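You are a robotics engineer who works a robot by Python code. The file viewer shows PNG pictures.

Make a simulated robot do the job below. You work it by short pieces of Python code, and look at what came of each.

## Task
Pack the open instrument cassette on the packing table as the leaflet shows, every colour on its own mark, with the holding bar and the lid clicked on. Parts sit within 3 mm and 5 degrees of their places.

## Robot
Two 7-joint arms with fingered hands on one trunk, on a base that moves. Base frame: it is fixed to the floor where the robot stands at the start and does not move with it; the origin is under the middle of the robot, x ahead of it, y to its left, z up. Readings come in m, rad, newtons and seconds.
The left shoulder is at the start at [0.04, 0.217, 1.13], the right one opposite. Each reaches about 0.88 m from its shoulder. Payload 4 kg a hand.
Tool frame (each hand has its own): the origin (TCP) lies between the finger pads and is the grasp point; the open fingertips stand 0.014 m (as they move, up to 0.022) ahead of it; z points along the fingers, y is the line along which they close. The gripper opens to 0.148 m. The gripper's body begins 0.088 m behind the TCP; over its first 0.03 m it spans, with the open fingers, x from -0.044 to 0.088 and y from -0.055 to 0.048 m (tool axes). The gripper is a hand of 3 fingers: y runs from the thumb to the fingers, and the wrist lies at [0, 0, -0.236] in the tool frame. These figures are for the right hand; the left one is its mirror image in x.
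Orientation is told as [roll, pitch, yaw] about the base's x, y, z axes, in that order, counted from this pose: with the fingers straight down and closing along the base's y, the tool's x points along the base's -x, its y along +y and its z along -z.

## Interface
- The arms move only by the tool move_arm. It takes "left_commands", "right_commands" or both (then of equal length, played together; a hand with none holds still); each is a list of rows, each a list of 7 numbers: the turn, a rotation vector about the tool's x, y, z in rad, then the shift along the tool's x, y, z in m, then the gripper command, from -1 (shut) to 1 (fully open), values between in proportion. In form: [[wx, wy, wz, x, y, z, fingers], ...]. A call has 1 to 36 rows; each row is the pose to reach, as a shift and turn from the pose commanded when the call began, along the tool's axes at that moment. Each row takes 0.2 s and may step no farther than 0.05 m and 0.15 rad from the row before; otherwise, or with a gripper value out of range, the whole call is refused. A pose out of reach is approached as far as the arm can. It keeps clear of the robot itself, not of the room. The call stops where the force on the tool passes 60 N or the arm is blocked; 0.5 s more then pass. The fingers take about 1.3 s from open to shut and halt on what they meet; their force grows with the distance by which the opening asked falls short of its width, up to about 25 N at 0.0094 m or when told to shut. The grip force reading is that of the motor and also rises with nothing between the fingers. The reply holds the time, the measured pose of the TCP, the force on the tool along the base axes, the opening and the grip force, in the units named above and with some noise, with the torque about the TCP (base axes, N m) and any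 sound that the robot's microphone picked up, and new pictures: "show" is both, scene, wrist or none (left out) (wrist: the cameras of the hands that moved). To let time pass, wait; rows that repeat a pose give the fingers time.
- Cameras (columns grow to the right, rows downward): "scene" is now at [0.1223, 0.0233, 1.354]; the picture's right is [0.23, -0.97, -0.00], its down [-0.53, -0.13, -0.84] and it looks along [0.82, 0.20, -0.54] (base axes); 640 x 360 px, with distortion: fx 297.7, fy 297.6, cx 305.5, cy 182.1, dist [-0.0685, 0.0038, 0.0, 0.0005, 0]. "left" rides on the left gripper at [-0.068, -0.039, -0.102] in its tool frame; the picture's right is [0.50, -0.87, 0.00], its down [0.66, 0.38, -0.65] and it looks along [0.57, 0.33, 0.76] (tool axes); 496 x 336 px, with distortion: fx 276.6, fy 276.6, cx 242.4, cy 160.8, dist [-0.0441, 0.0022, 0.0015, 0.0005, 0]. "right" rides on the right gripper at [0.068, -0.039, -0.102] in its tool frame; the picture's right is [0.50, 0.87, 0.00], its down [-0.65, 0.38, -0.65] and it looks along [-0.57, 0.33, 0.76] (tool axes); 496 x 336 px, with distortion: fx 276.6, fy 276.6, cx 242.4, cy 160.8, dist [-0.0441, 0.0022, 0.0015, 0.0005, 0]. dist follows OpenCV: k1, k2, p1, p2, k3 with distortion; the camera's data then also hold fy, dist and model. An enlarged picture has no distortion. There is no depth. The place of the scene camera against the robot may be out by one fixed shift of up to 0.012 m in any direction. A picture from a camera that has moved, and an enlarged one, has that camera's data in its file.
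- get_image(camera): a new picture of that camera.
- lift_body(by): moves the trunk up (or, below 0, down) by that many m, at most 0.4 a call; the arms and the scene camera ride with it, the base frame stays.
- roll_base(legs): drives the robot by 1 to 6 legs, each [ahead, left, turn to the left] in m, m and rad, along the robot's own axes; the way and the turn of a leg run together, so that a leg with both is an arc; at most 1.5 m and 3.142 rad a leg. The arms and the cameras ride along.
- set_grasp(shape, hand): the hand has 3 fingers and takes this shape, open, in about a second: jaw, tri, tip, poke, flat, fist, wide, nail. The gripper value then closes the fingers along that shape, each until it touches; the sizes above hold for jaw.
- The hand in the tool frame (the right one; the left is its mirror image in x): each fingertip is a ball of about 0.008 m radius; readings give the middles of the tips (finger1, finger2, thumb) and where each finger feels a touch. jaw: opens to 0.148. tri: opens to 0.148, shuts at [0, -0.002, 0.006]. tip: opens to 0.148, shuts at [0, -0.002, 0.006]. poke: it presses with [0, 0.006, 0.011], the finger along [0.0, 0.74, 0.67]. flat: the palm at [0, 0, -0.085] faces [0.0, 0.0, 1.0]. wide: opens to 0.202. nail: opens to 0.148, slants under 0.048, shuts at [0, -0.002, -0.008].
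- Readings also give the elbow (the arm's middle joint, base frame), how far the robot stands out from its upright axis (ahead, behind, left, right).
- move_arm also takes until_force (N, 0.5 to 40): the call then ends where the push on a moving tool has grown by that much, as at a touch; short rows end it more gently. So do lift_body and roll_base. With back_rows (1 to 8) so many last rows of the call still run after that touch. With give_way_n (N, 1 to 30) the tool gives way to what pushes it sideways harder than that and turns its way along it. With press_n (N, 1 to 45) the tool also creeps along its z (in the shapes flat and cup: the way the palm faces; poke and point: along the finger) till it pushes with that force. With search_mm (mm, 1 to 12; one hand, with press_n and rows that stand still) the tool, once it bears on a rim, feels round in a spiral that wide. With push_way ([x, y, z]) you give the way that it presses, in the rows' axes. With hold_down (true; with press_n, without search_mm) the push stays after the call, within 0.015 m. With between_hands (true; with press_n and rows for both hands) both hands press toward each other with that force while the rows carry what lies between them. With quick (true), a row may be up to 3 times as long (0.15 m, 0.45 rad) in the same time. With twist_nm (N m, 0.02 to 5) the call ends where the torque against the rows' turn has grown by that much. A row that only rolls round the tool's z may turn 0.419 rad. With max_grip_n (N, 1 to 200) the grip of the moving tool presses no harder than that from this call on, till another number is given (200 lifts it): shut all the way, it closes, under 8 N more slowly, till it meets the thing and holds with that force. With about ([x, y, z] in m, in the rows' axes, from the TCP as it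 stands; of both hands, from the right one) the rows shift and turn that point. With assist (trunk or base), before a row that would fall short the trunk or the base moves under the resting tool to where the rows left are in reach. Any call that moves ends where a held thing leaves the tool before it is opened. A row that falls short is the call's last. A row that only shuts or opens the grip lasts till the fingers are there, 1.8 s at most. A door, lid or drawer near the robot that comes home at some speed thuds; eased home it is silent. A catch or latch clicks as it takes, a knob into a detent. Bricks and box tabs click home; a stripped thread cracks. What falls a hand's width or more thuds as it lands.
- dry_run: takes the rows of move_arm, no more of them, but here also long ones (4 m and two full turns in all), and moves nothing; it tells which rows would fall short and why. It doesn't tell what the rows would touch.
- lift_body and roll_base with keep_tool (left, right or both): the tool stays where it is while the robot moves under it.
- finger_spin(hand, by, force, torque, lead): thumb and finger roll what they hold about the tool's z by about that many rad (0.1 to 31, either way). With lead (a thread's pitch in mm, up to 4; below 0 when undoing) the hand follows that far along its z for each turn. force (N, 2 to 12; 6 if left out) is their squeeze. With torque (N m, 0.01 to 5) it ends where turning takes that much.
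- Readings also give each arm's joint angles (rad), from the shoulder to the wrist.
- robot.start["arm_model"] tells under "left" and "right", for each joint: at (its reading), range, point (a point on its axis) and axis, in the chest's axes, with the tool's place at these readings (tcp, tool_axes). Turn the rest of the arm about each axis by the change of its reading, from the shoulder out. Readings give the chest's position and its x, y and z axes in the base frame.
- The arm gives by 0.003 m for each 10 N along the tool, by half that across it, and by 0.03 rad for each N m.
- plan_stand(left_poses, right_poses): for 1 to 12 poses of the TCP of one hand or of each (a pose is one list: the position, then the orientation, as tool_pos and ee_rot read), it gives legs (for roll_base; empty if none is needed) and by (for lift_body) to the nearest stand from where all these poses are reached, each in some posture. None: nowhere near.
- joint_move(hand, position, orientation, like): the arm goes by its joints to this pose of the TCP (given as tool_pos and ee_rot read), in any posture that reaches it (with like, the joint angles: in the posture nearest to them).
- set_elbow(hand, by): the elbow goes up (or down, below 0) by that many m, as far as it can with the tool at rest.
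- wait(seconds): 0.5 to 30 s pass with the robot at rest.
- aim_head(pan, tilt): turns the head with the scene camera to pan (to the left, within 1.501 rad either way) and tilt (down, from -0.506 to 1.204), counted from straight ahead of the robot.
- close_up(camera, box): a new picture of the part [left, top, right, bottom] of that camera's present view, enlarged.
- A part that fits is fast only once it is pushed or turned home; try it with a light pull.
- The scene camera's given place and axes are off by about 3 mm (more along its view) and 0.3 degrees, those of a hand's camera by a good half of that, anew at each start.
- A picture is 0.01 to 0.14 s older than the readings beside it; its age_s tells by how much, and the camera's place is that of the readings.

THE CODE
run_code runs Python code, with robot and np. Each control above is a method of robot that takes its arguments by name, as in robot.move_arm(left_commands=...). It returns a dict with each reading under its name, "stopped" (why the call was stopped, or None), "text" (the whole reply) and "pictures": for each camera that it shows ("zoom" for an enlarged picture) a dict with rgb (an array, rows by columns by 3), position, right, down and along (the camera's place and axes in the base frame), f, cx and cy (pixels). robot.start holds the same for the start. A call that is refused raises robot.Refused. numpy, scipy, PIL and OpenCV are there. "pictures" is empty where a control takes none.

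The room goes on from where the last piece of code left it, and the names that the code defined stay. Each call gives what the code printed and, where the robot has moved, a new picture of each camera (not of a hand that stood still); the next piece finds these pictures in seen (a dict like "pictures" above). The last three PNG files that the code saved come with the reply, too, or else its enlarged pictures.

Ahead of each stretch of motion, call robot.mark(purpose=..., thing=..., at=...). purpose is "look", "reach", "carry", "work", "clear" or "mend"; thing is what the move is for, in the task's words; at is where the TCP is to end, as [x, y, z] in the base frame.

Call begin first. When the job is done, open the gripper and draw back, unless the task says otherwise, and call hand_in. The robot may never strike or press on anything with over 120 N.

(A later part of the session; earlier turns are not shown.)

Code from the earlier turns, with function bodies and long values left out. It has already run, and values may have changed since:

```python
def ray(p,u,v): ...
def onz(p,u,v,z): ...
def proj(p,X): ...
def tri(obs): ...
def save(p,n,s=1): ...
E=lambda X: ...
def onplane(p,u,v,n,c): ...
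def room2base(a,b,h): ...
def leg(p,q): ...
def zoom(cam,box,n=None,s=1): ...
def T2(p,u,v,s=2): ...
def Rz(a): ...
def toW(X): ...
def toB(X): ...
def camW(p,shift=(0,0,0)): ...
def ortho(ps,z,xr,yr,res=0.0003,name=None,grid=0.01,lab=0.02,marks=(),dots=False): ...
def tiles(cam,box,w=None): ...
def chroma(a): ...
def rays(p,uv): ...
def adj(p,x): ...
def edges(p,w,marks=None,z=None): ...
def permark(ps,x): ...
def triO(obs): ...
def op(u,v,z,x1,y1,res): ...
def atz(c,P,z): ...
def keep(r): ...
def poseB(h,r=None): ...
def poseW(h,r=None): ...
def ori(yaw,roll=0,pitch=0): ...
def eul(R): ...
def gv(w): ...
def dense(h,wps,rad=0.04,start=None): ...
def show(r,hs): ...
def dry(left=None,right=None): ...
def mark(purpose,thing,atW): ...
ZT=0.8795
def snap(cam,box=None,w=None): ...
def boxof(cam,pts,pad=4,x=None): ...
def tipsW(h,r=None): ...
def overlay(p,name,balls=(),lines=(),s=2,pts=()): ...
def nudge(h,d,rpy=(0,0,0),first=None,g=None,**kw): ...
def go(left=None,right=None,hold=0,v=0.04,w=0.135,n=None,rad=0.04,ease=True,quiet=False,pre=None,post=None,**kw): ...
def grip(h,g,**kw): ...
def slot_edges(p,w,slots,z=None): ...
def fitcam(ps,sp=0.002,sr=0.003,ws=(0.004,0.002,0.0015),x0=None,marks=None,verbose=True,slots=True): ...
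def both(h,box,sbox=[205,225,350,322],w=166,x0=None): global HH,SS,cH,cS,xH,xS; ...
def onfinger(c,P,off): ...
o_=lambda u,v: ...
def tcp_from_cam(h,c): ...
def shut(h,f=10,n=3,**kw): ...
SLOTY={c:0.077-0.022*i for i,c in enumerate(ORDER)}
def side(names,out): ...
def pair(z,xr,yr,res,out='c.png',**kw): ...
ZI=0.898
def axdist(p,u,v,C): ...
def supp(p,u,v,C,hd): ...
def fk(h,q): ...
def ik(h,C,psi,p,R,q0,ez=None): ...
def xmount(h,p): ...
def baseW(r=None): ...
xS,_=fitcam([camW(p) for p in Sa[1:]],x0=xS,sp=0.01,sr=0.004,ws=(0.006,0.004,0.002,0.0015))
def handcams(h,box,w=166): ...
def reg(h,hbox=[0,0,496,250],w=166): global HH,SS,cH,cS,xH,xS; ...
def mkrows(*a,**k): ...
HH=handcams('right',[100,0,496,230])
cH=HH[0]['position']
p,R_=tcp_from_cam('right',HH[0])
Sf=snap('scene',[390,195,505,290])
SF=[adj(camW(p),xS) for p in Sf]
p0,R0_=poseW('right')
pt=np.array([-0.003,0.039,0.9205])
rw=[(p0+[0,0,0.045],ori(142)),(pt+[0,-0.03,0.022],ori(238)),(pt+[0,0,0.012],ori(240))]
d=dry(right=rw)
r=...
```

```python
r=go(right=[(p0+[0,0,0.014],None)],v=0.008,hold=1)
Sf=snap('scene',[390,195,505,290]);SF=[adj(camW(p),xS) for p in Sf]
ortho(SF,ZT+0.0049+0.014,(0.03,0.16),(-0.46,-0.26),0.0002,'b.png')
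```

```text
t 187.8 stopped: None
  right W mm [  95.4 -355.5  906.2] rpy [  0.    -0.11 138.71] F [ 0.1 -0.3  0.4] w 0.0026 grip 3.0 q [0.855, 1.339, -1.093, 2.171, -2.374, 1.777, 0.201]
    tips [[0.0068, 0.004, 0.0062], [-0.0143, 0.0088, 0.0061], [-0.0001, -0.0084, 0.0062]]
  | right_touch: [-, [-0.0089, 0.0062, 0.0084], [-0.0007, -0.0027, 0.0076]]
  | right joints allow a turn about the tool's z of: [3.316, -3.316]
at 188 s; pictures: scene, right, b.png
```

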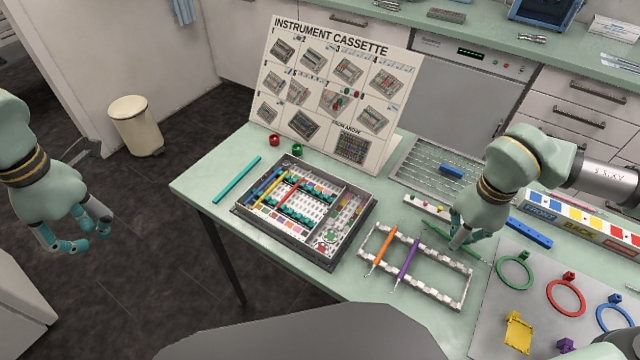

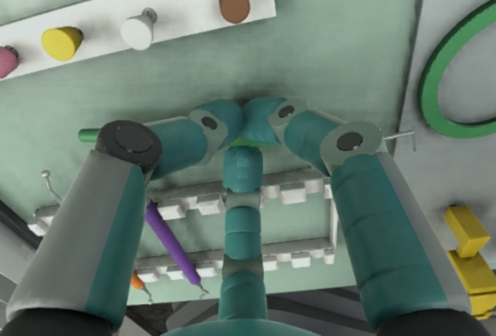

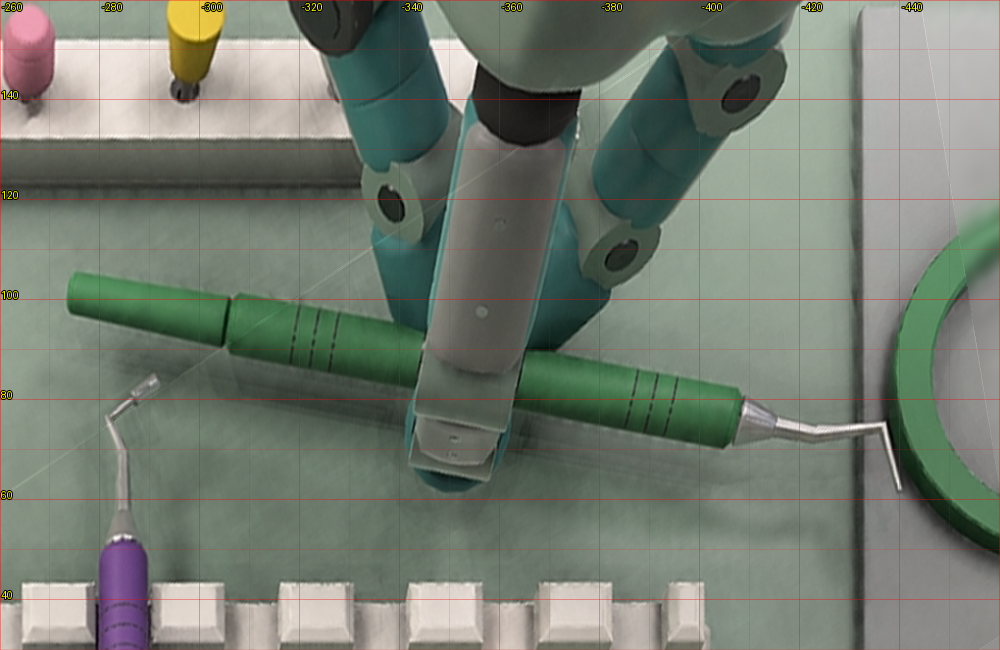

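```python
rw=[(p0+[0,0,0.045],ori(142)),(pt+[0,-0.03,0.022],ori(237)),(pt+[0,0,0.008],ori(239.4))]
r=go(right=rw,v=0.03,w=0.11,rad=0.02,hold=1)
reg('right');pair(0.918,(-0.1,0.1),(-0.01,0.07),0.00018)
```

```text
t 192.4 stopped: None
  right W mm [ -3.7  40.9 928.5] rpy [  -0.11   -0.06 -120.57] F [-0.1 -0.1  0.2] w 0.0025 grip 3.5 q [1.403, 0.234, -1.52, 1.318, -2.327, 1.862, -1.326]
    tips [[0.0068, 0.004, 0.0062], [-0.0143, 0.0088, 0.0061], [-0.0001, -0.0084, 0.0062]]
  | right_touch: [-, [-0.0097, 0.0054, 0.0085], -]
  | right joints allow a turn about the tool's z of: [4.538, -1.745]
edges 1458 inl 1386 rms mm 0.134 shift mm [-7.64  1.32 -1.2 ] rot deg [ 0.01  -0.002 -0.214] bias 0.03
edges 454 inl 429 rms mm 0.119 shift mm [ 0.27 -4.37 -4.17] rot deg [-0.225 -0.156  0.103] bias 0.02
derived tcp [ -3.3  35.4 927.3] [   0.1     0.03 -120.36] dx [ 0.9 -1.2 -1.3] cS [-0.3423 -0.2624  1.4367] cH [-0.0028  0.1138  1.0292]
at 192 s; pictures: scene, right, c.png
```

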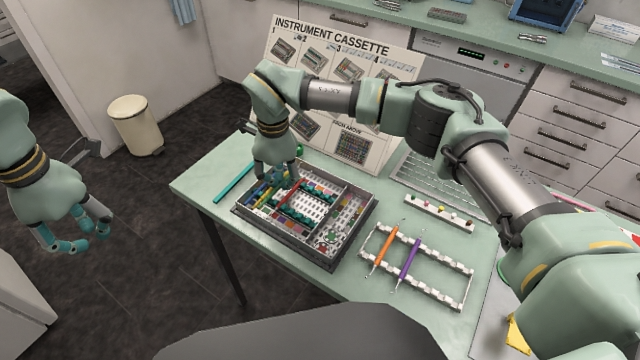

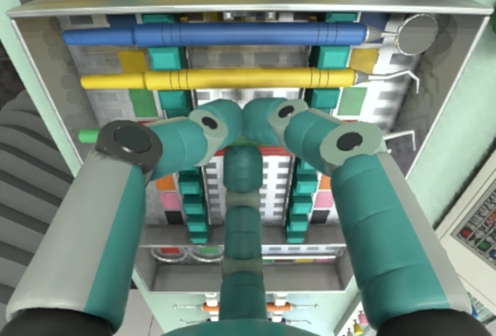

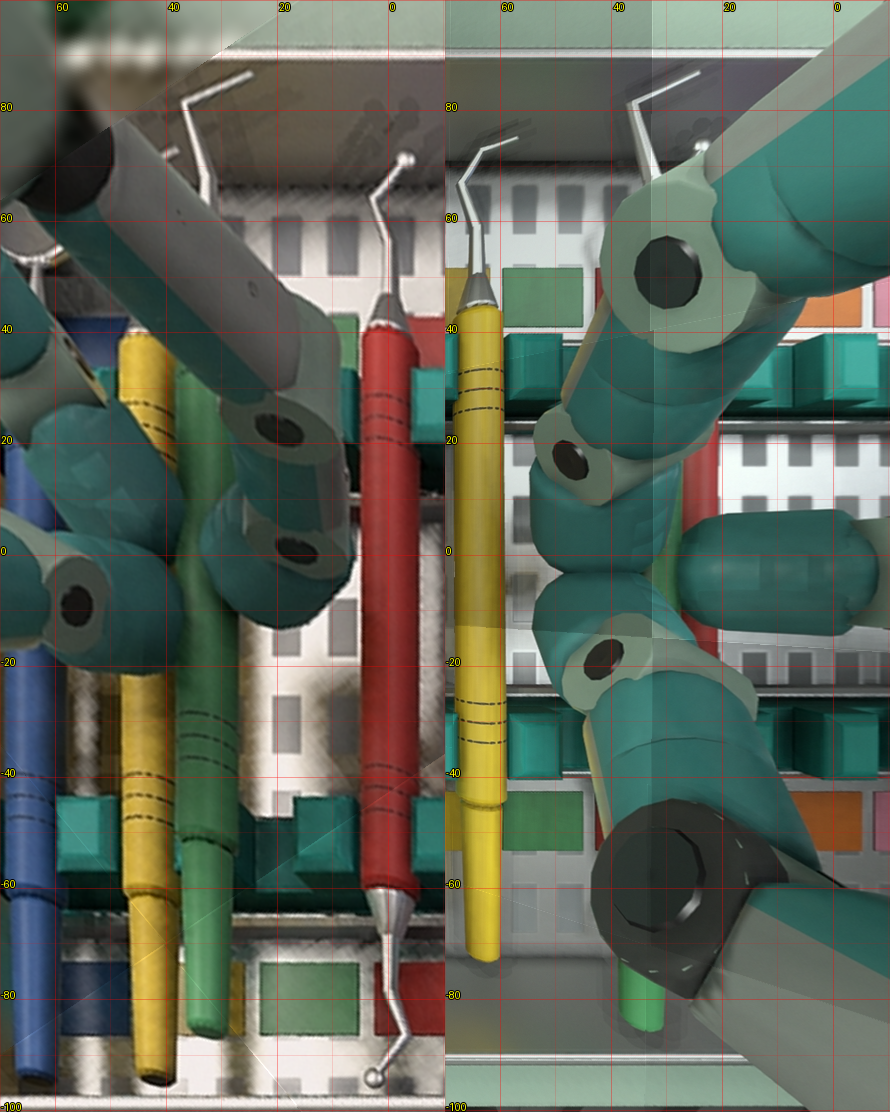

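```python
r=nudge('right',[0.3,0,-12.5],(0,0,0.2),until_force=2,v=0.004)
mark('clear','green instrument',poseW('right')[0]+[0,0,0.06])
r=grip('right',gv(0.02))
reg('right');pair(ZI,(-0.1,0.1),(-0.01,0.09),0.00018)
```

```text
t 193.9 stopped: None
  right W mm [ -2.1  36.9 916.2] rpy [  -0.11   -0.06 -120.57] F [ 0.1 -0.1  0.5] w 0.0025 grip 3.5 q [1.382, 0.241, -1.525, 1.318, -2.332, 1.84, -1.319]
    tips [[0.0068, 0.004, 0.0062], [-0.0143, 0.0088, 0.0061], [-0.0001, -0.0084, 0.0062]]
  | right_touch: [-, [-0.0084, 0.0064, 0.0091], -]
  | right joints allow a turn about the tool's z of: [4.538, -1.745]
t 194.8 stopped: None
  right W mm [ -2.   36.9 916.4] rpy [  -0.11   -0.06 -120.57] F [-0.8 -0.6 -0.5] w 0.0194 grip 0.0 q [1.382, 0.241, -1.525, 1.318, -2.332, 1.84, -1.319]
    tips [[0.0158, 0.0085, 0.0061], [-0.0147, 0.0086, 0.0069], [-0.0004, -0.0179, 0.0056]]
  | left_mean force: [0.0, -0.09, -0.06]
  | right_mean force: [0.19, -0.04, -0.12]
  | right joints allow a turn about the tool's z of: [4.538, -1.745]
edges 1366 inl 1302 rms mm 0.129 shift mm [-7.4   1.18 -0.95] rot deg [ 0.015  0.026 -0.209] bias 0.04
edges 467 inl 446 rms mm 0.100 shift mm [ 0.51 -3.69 -2.42] rot deg [-0.122 -0.136  0.009] bias 0.01
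derived tcp [ -1.7  32.2 914.1] [   0.12    0.08 -120.37] dx [ 1.1 -0.5  0.5] cS [-0.3421 -0.2625  1.437 ] cH [-0.0012  0.1106  1.0161]
at 195 s; pictures: scene, right, c.png
```

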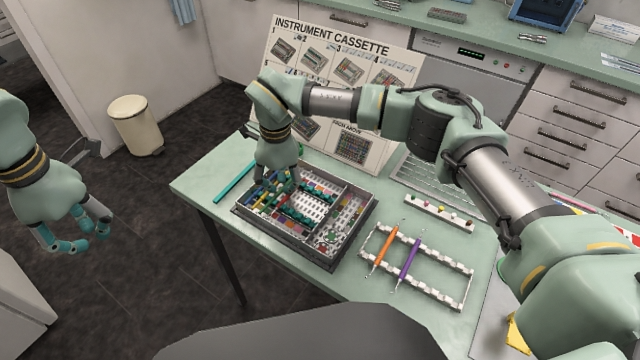

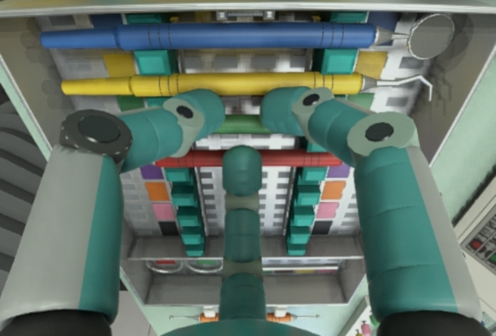

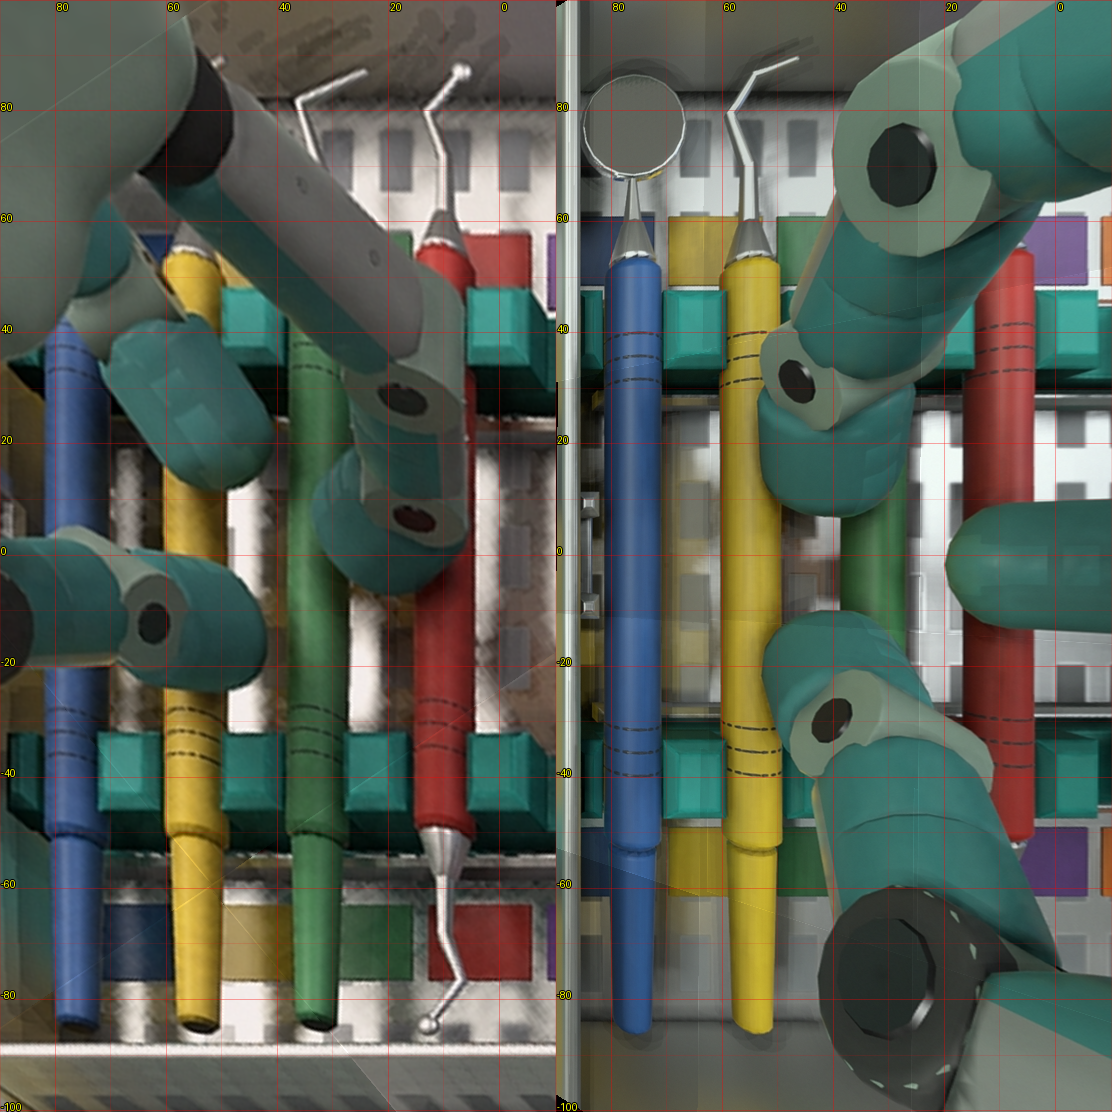

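```python
p0,R0_=poseW('right')
pg=np.array([0.0005,-0.279,0.9055])
mark('reach','purple instrument',pg)
rw=[(p0+[0,0,0.04],ori(240),gv(0.0215)),(pg+[0,0,0.05],ori(240)),(pg+[0,0,0.022],ori(240))]
d=dry(right=rw+[(pg,None)])
if 'every row' in d['text']:
    r=go(right=rw,hold=1,rad=0.025)
    HH=handcams('right',[60,0,460,230]);cH=HH[0]['position'];p,R_=tcp_from_cam('right',HH[0]);print(p,eul(R_),cH)
    Sf=snap('scene',[360,205,467,305]);SS=[adj(camW(p),xS) for p in Sf]
    pair(0.8962,(-0.1,0.1),(-0.33,-0.22),0.0002)
```

```text
12 every row is in reach
right fingertips at the last pose, as now bent (base frame): [[0.871, 0.494, 0.901], [0.893, 0.515, 0.901], [0.901, 0.485, 0.9]]
t 198.5 stopped: None
  right W mm [   2.6 -277.3  926.7] rpy [  -0.17    0.06 -120.05] F [ 0.4 -0.2  0. ] w 0.0213 grip 0.0 q [1.276, 1.084, -1.51, 2.377, -2.402, 1.854, -1.115]
    tips [[0.0158, 0.0085, 0.0061], [-0.0163, 0.01, 0.0061], [0.0001, -0.0192, 0.0059]]
  | right joints allow a turn about the tool's z of: [4.538, -2.269]
[ 0.0032 -0.2814  0.9257] [   0.1488    0.0188 -119.9462] [ 0.0031 -0.2029  1.0276]
at 198 s; pictures: scene, right, c.png
```

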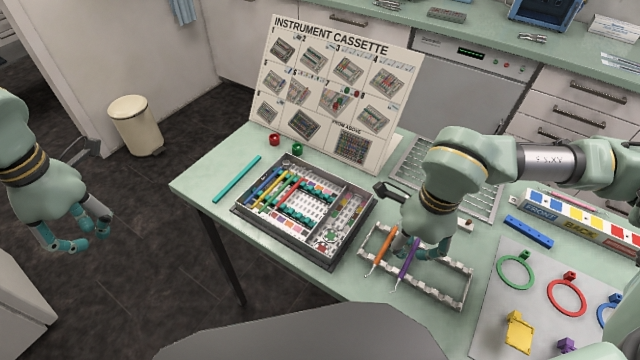

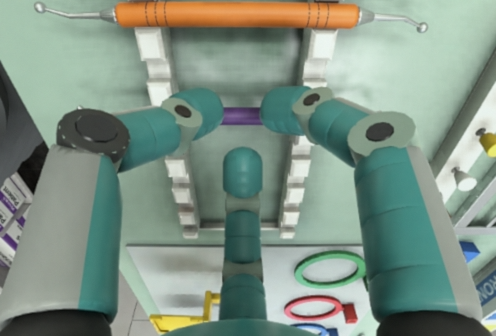

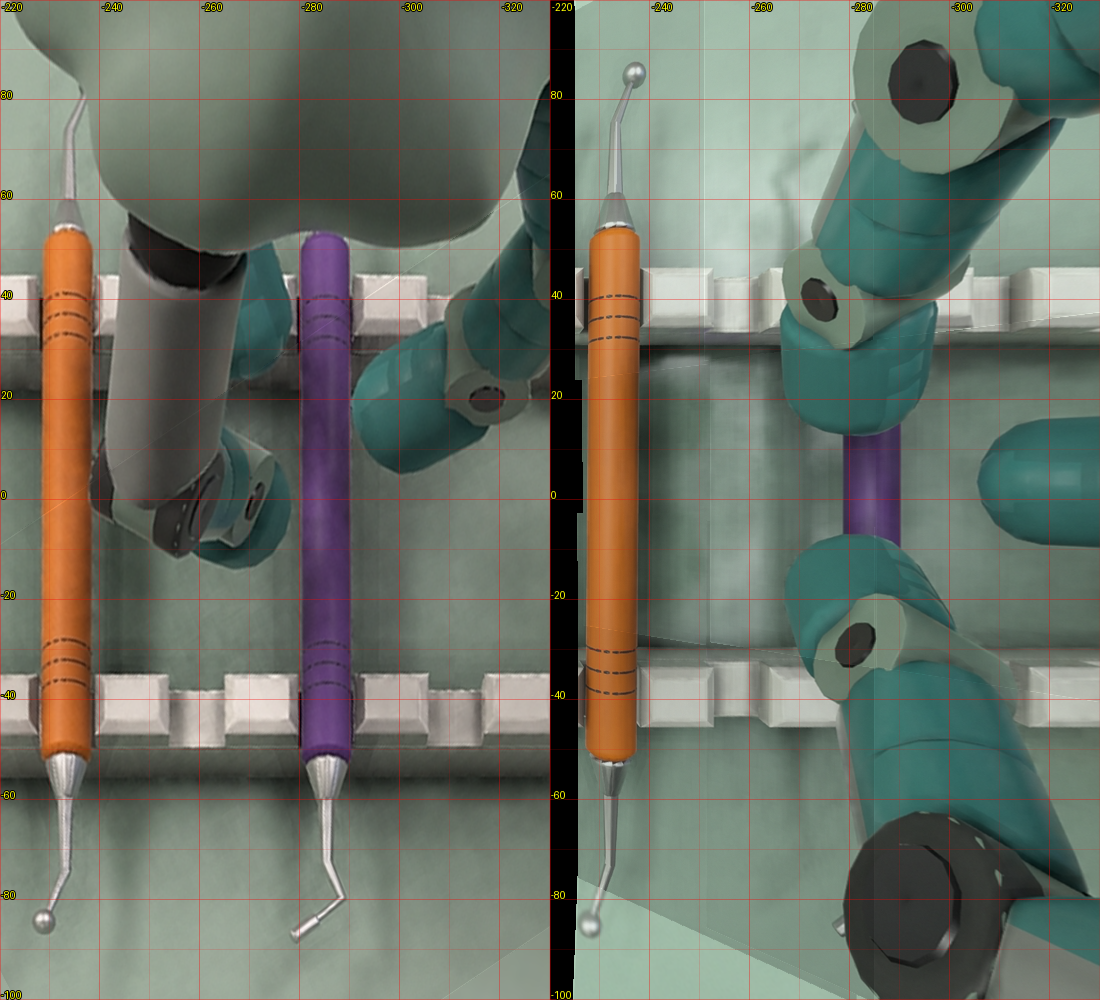

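```python
r=nudge('right',[-3.3,-1.7,-22.5],first=-6,until_force=3,v=0.006)
r=shut('right',3,n=4)
p0,R0_=poseW('right');d=np.array([0.001,SLOTY['purple']+0.2852,0])
mark('carry','purple instrument',p0+d+[0,0,0.01])
if str(r['text']).count('right_touch'):
    r=go(right=[(p0+[0,0,0.036],None),(p0+d+[0,0,0.036],None),(p0+d+[0,0,0.021],None)],v=0.03,rad=0.015,hold=1)
    reg('right');pair(0.917,(-0.1,0.1),(-0.05,0.03),0.00018)
```

```text
t 200.2 stopped: None
  right W mm [  -1.1 -278.3  905.4] rpy [  -0.17    0.06 -120.05] F [-0.3  0.3  0. ] w 0.0213 grip 0.0 q [1.225, 1.072, -1.532, 2.365, -2.447, 1.813, -1.091]
    tips [[0.0158, 0.0085, 0.0061], [-0.0163, 0.01, 0.0061], [0.0001, -0.0192, 0.0059]]
  | right joints allow a turn about the tool's z of: [4.538, -2.269]
t 201.7 stopped: None
  right W mm [  -1.5 -278.6  905.5] rpy [  -0.17    0.06 -120.05] F [-1.4  0.2  1.5] w 0.0024 grip 3.3 q [1.223, 1.073, -1.532, 2.367, -2.447, 1.815, -1.091]
    tips [[0.0066, 0.003, 0.0072], [-0.0154, 0.0093, 0.0054], [-0.0002, -0.0077, 0.0058]]
  | left_mean force: [0.04, -0.01, 0.17]
  | right_mean force: [-0.09, 0.21, 0.68]
  | right_touch: [-, [-0.0099, 0.0051, 0.0082], -]
  | right joints allow a turn about the tool's z of: [4.538, -2.269]
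t 205.3 stopped: None
  right W mm [ -2.7  -2.  924.2] rpy [   0.11   -0.06 -119.88] F [-0.7  0.2 -0.3] w 0.0021 grip 2.5 q [1.374, 0.353, -1.518, 1.518, -2.358, 1.873, -1.257]
    tips [[0.0066, 0.003, 0.0072], [-0.0154, 0.0093, 0.0054], [0.0004, -0.0074, 0.0065]]
  | right_touch: [-, [-0.0104, 0.0065, 0.008], -]
  | right joints allow a turn about the tool's z of: [4.538, -1.92]
edges 1169 inl 1097 rms mm 0.129 shift mm [-8.08  1.71 -1.3 ] rot deg [-0.016 -0.039 -0.233] bias 0.04
edges 461 inl 435 rms mm 0.099 shift mm [-0.86 -4.31 -3.3 ] rot deg [ 0.005 -0.096 -0.018] bias -0.03
derived tcp [ -2.3  -8.3 922.2] [   0.36    0.05 -119.88] dx [-0.3 -1.1 -0.4] cS [-0.3426 -0.2622  1.4402] cH [-0.0029  0.0704  1.024 ]
at 205 s; pictures: scene, right, c.png
```

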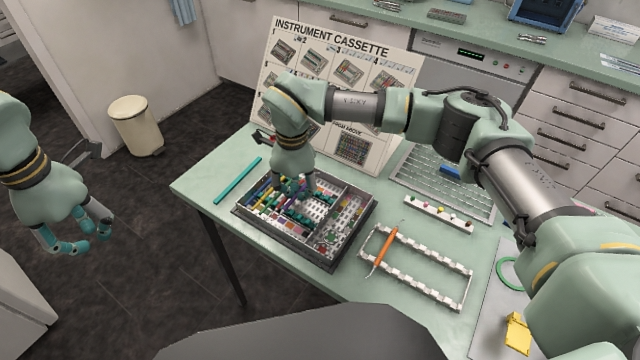

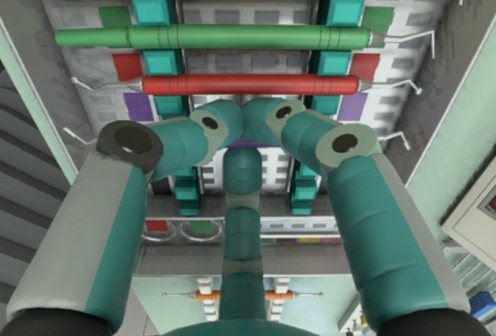

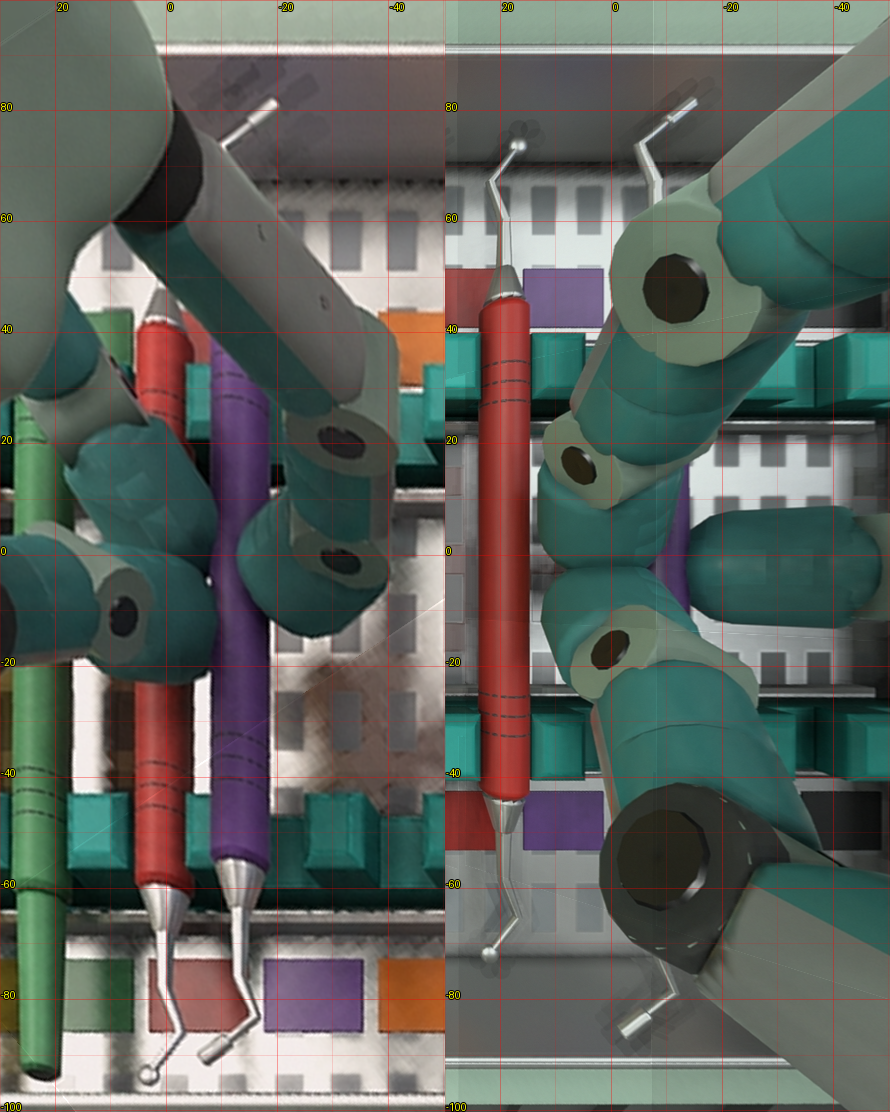

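```python
r=nudge('right',[2.3,0,-9.5],first=-2,until_force=2,v=0.004)
mark('clear','purple instrument',poseW('right')[0]+[0,0,0.04])
r=grip('right',gv(0.0215))
p0,R0_=poseW('right')
pg=np.array([-0.001,-0.2268,0.9055])
mark('reach','orange instrument',pg)
r=go(right=[(p0+[0,0,0.04],ori(240)),(pg+[0,0,0.05],ori(240)),(pg+[0,0,0.022],ori(240))],hold=1,rad=0.025)
reg(None);ortho(SS,ZI,(-0.1,0.1),(-0.1,0.1),0.00022,'b.png')
HH=handcams('right',[60,0,460,230]);cH=HH[0]['position'];p,R_=tcp_from_cam('right',HH[0]);print(p,eul(R_),cH)
Sf=snap('scene',[345,195,452,295]);SS=[adj(camW(p),xS) for p in Sf]
pair(0.8962,(-0.1,0.1),(-0.28,-0.18),0.00022)
```

```text
t 206.8 stopped: None
  right W mm [  0.3  -4.6 916.4] rpy [   0.11   -0.06 -119.88] F [ 0.4 -0.6  0. ] w 0.0021 grip 3.3 q [1.361, 0.356, -1.524, 1.508, -2.361, 1.857, -1.26]
    tips [[0.0066, 0.003, 0.0072], [-0.0154, 0.0093, 0.0054], [0.0004, -0.0074, 0.0065]]
  | right_touch: [-, [-0.0102, 0.0063, 0.0079], -]
  | right joints allow a turn about the tool's z of: [4.538, -1.92]
t 208.0 stopped: None
  right W mm [  0.1  -5.  916.3] rpy [   0.11   -0.06 -119.88] F [ 0.2 -1.   0.8] w 0.0216 grip 0.2 q [1.361, 0.354, -1.524, 1.508, -2.361, 1.857, -1.262]
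    tips [[0.0154, 0.0093, 0.0059], [-0.0169, 0.0092, 0.0062], [0.0002, -0.0182, 0.0044]]
  | left_mean force: [-0.09, -0.02, -0.11]
  | right_mean force: [0.07, 0.84, 0.28]
  | right_touch: [-, -, [0.0048, -0.0197, 0.0148]]
  | right joints allow a turn about the tool's z of: [4.538, -1.92]
t 210.3 stopped: None
  right W mm [  -3.4 -227.5  927.7] rpy [   0.06   -0.06 -119.88] F [ 0.8 -0.4  0. ] w 0.0205 grip 0.0 q [1.302, 0.929, -1.518, 2.278, -2.407, 1.885, -1.08]
    tips [[0.0154, 0.0093, 0.0059], [-0.0169, 0.0092, 0.0062], [0.0, -0.0192, 0.0061]]
  | right joints allow a turn about the tool's z of: [4.538, -2.269]
edges 1340 inl 1284 rms mm 0.131 shift mm [-7.88  1.78 -1.58] rot deg [-0.019 -0.045 -0.22 ] bias 0.05
[-0.002  -0.2299  0.9257] [   0.3847    0.0236 -119.9333] [-0.0025 -0.1512  1.0275]
at 210 s; pictures: scene, right, b.png, c.png
```

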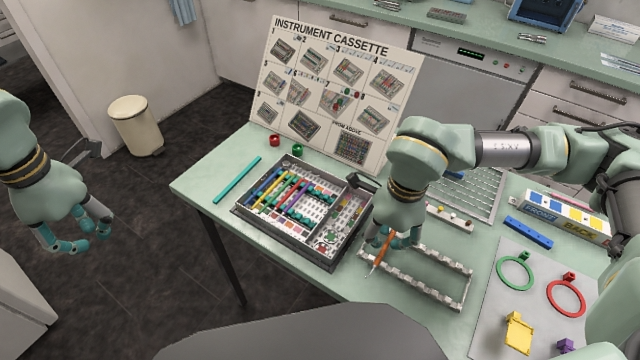

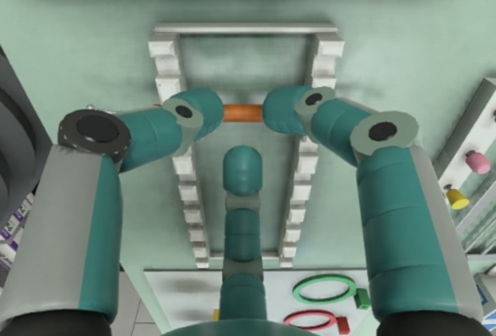

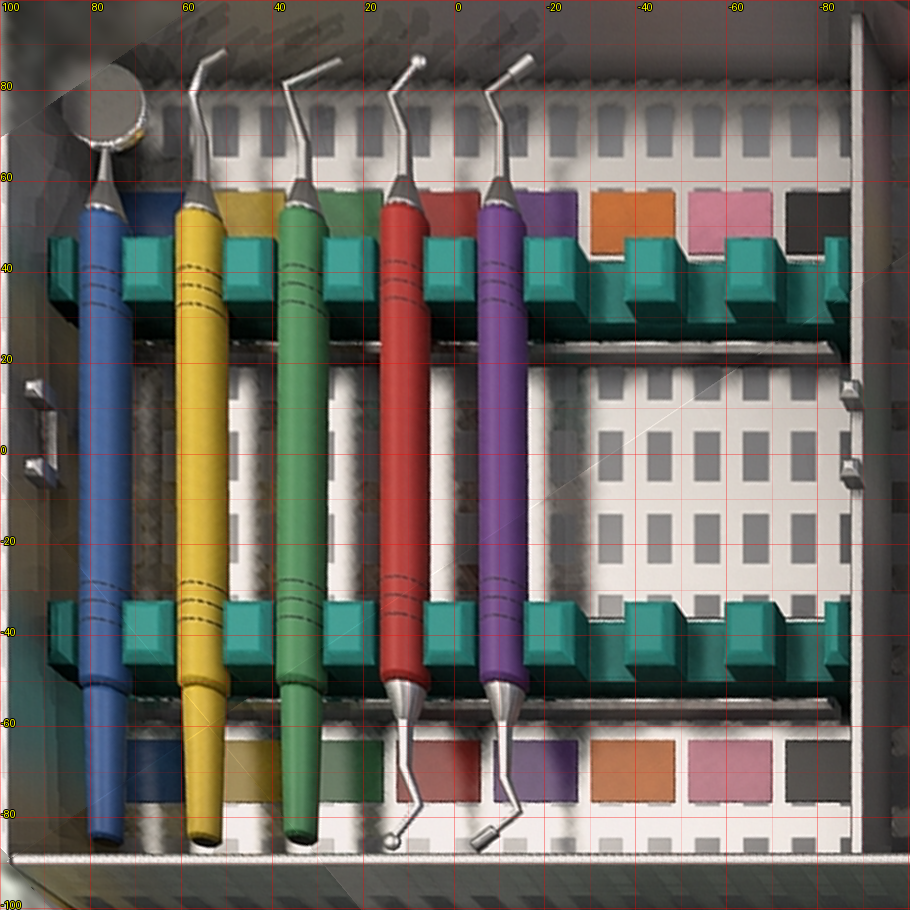

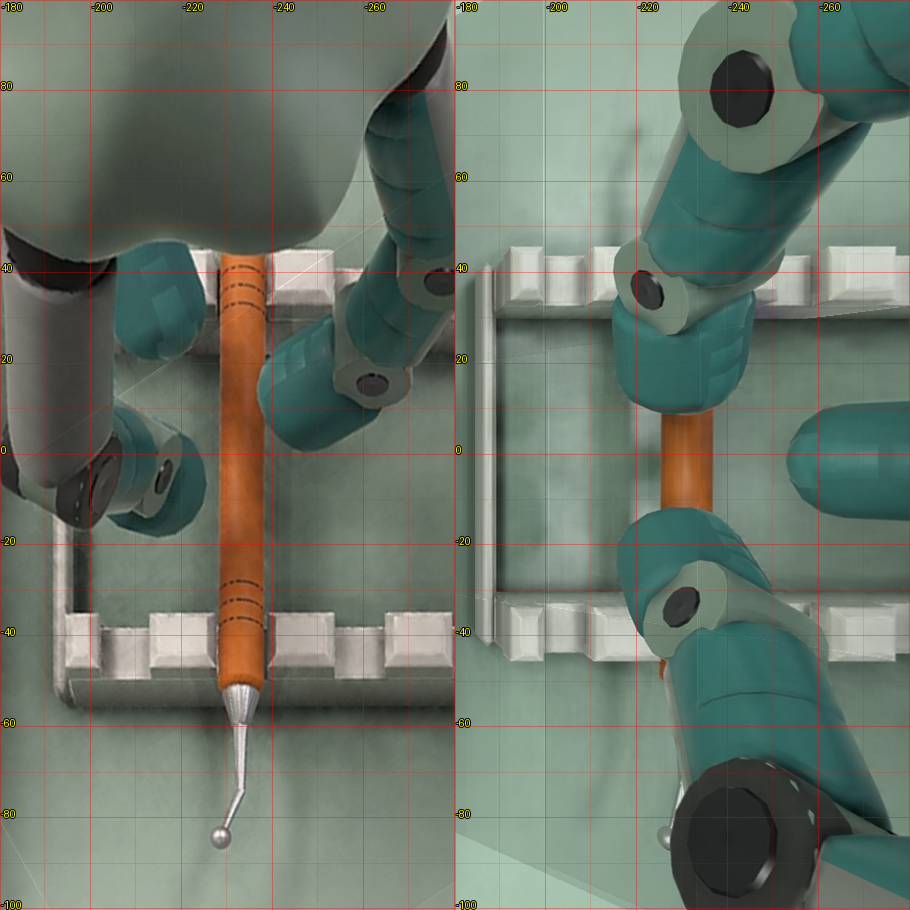

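```python
r=nudge('right',[1.6,-0.8,-22.5],first=-6,until_force=3,v=0.006)
r=shut('right',3,n=4)
p0,R0_=poseW('right');d=np.array([0.0015,SLOTY['orange']+0.2332,0])
mark('carry','orange instrument',p0+d+[0,0,0.01])
if str(r['text']).count('right_touch'):
    r=go(right=[(p0+[0,0,0.036],None),(p0+d+[0,0,0.036],None),(p0+d+[0,0,0.021],None)],v=0.03,rad=0.015,hold=1)
    reg('right');pair(0.915,(-0.1,0.1),(-0.07,0.01),0.00018)
```

```text
t 212.6 stopped: None
  right W mm [   1.6 -229.2  905.2] rpy [   0.11    0.06 -119.88] F [-0.7  0.5  0.1] w 0.0205 grip 0.1 q [1.253, 0.932, -1.539, 2.246, -2.443, 1.834, -1.082]
    tips [[0.0154, 0.0093, 0.0059], [-0.0169, 0.0092, 0.0062], [0.0, -0.0192, 0.0061]]
  | right joints allow a turn about the tool's z of: [4.538, -2.443]
t 213.8 stopped: None
  right W mm [   1.4 -228.7  905. ] rpy [   0.11    0.06 -119.88] F [0.2 1.  0.9] w 0.0091 grip 2.9 q [1.253, 0.93, -1.539, 2.246, -2.443, 1.834, -1.08]
    tips [[0.0103, 0.0055, 0.0051], [-0.0129, 0.0092, 0.0074], [-0.0006, -0.012, 0.0056]]
  | left_mean force: [-0.21, -0.05, 0.0]
  | right_mean force: [0.18, -0.16, 0.34]
  | right_touch: [[0.0042, 0.008, 0.0081], [-0.0074, 0.0061, 0.0077], [-0.0039, -0.0089, 0.0079]]
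  | right joints allow a turn about the tool's z of: [4.538, -2.443]
t 216.3 stopped: None
  right W mm [  0.5 -24.9 926.1] rpy [   0.11   -0.06 -119.88] F [-0.4 -1.3 -1.3] w 0.0086 grip 2.6 q [1.386, 0.414, -1.529, 1.609, -2.344, 1.874, -1.227]
    tips [[0.0104, 0.0041, 0.0047], [-0.0129, 0.0092, 0.0074], [-0.0004, -0.0109, 0.0056]]
  | right_touch: [[0.0048, 0.0084, 0.0072], [-0.0081, 0.0051, 0.0076], [-0.0045, -0.0077, 0.0072]]
  | right joints allow a turn about the tool's z of: [4.538, -1.92]
edges 1018 inl 956 rms mm 0.135 shift mm [-7.45  1.5  -1.24] rot deg [-0.002  0.008 -0.201] bias 0.06
edges 454 inl 430 rms mm 0.101 shift mm [-0.54 -4.9  -1.96] rot deg [-0.13  -0.086  0.061] bias -0.02
derived tcp [  1.4 -30.3 923.6] [   0.36   -0.04 -119.9 ] dx [ 0.  -1.7  0.9] cS [-0.3417 -0.2628  1.4359] cH [0.001  0.0484 1.0253]
at 216 s; pictures: scene, right, c.png
```

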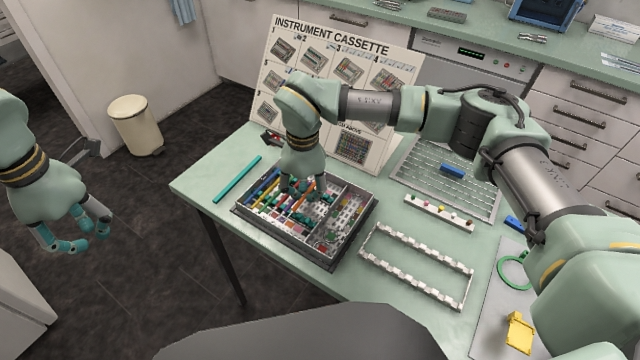

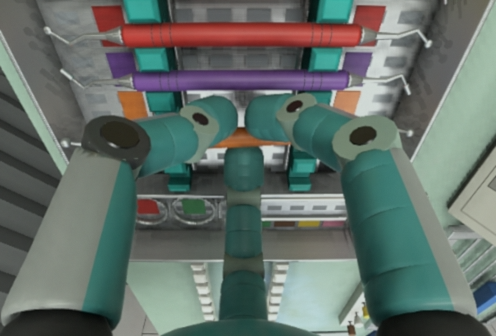

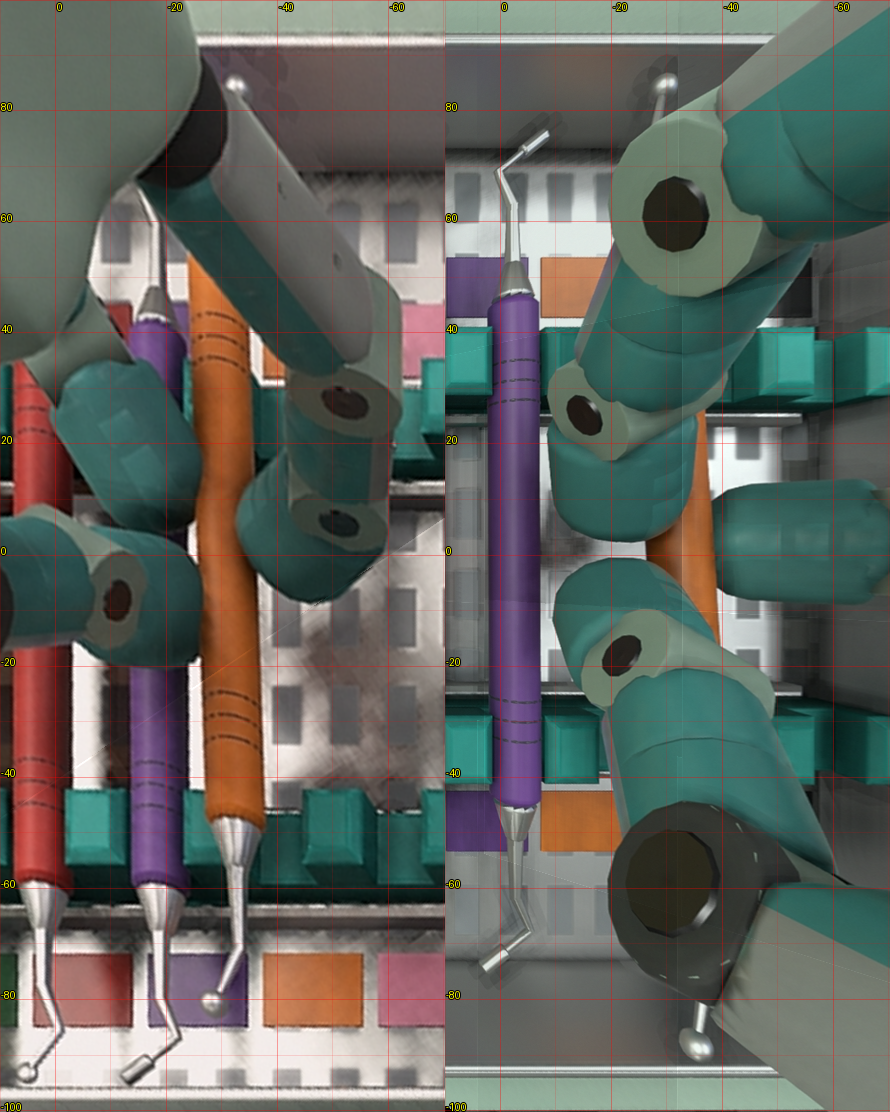

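```python
r=nudge('right',[-1.2,-1.8,-10],(0,-2.3,-2.0),first=-3,until_force=2,v=0.004,w=0.03)
reg('right');pair(0.9065,(-0.1,0.1),(-0.07,0.01),0.00018)
```

```text
t 217.7 stopped: None
  right W mm [  0. -30. 915.] rpy [   2.01    0.92 -121.94] F [ 0.5  0.9 -0.7] w 0.0086 grip 2.8 q [1.365, 0.412, -1.531, 1.635, -2.405, 1.895, -1.173]
    tips [[0.0104, 0.0041, 0.0047], [-0.0129, 0.0092, 0.0074], [-0.0004, -0.0109, 0.0056]]
  | right_touch: [[0.0052, 0.0083, 0.0071], [-0.0084, 0.0049, 0.0081], [-0.0048, -0.0073, 0.0075]]
  | right joints allow a turn about the tool's z of: [4.538, -2.094]
edges 968 inl 904 rms mm 0.141 shift mm [-7.89  1.32 -1.54] rot deg [ 0.016 -0.044 -0.21 ] bias 0.06
edges 413 inl 382 rms mm 0.115 shift mm [-0.68 -3.6  -2.12] rot deg [-0.182 -0.076  0.084] bias 0.00
derived tcp [  0.2 -34.5 913.9] [   2.14    0.83 -121.94] dx [-0.1 -0.4  0.8] cS [-0.3423 -0.2629  1.4344] cH [-0.0009  0.0446  1.0154]
at 218 s; pictures: scene, right, c.png
```

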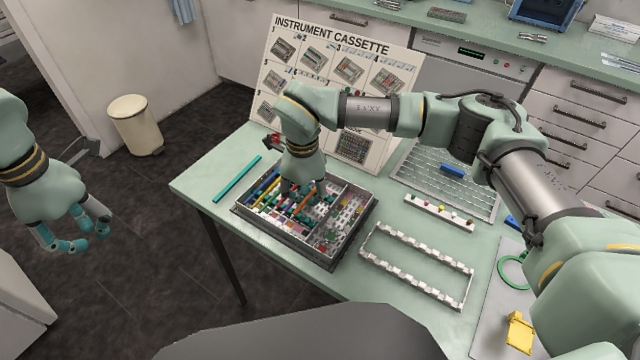

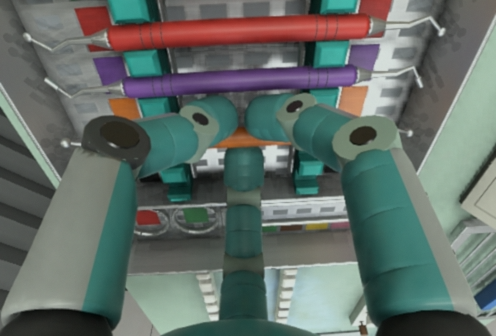

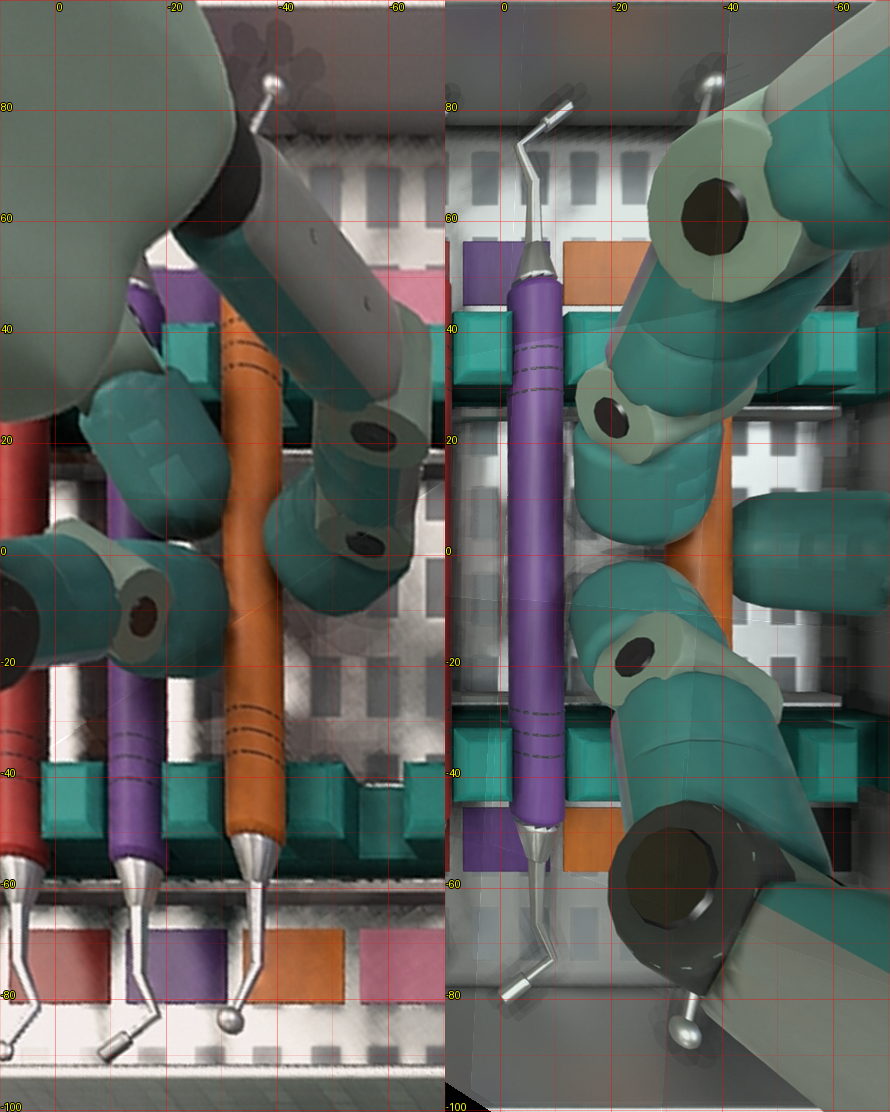

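```python
r=nudge('right',[0,2.0,0],v=0.003,hold=1,quiet=True)
mark('clear','orange instrument',poseW('right')[0]+[0,0,0.04])
r=grip('right',gv(0.0215))
p0,R0_=poseW('right')
pg=np.array([0.199+0.0045,-0.7825,ZT+0.0147])
mark('reach','black instrument',pg)
rw=[(p0+[0,0,0.06],ori(238)),(pg+[0,0.03,0.085],ori(152)),(pg+[0,0,0.026],ori(150))]
d=dry(right=rw+[(pg,None)])
if 'every row' in d['text']:
    r=go(right=rw,hold=1,rad=0.035,v=0.045)
    reg(None);ortho(SS,ZI,(-0.1,0.1),(-0.1,0.1),0.00022,'b.png')
    HH=handcams('right',[20,0,480,200]);cH=HH[0]['position'];p,R_=tcp_from_cam('right',HH[0]);print(p,eul(R_),cH)
    ortho(HH,ZT+0.0049,(0.13,0.26),(-0.89,-0.68),0.0002,'a.png')
```

```text
t 220.3 stopped: None
  right W mm [  1.4 -28.5 916.8] rpy [   2.01    0.92 -121.94] F [ 0.2 -1.   0.1] w 0.0212 grip 0.1 q [1.368, 0.41, -1.531, 1.627, -2.403, 1.894, -1.178]
    tips [[0.0162, 0.0086, 0.0063], [-0.0176, 0.0095, 0.0069], [0.0001, -0.0178, 0.006]]
  | left_mean force: [-0.02, -0.05, -0.02]
  | right_mean force: [-0.1, 0.27, -0.2]
  | right joints allow a turn about the tool's z of: [4.538, -2.094]
24 every row is in reach
right fingertips at the last pose, as now bent (base frame): [[0.842, 1.057, 0.885], [0.865, 1.034, 0.885], [0.833, 1.027, 0.885]]
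t 225.7 stopped: None
  right W mm [ 204.6 -781.7  918.9] rpy [ -0.11  -0.17 150.11] F [-0.   0.1 -0.5] w 0.0211 grip 0.0 q [1.281, 1.925, -1.768, 1.258, -1.696, 1.368, -1.375]
    tips [[0.0162, 0.0086, 0.0063], [-0.0169, 0.0094, 0.0052], [0.0001, -0.0178, 0.006]]
  | right joints allow a turn about the tool's z of: [4.363, -1.571]
edges 1202 inl 1149 rms mm 0.137 shift mm [-8.06  1.64 -1.73] rot deg [-0.012 -0.067 -0.219] bias 0.06
[ 0.2021 -0.7822  0.9163] [  0.0219  -0.1784 150.3115] [ 0.2808 -0.7821  1.0181]
at 226 s; pictures: scene, right, b.png, a.png
```

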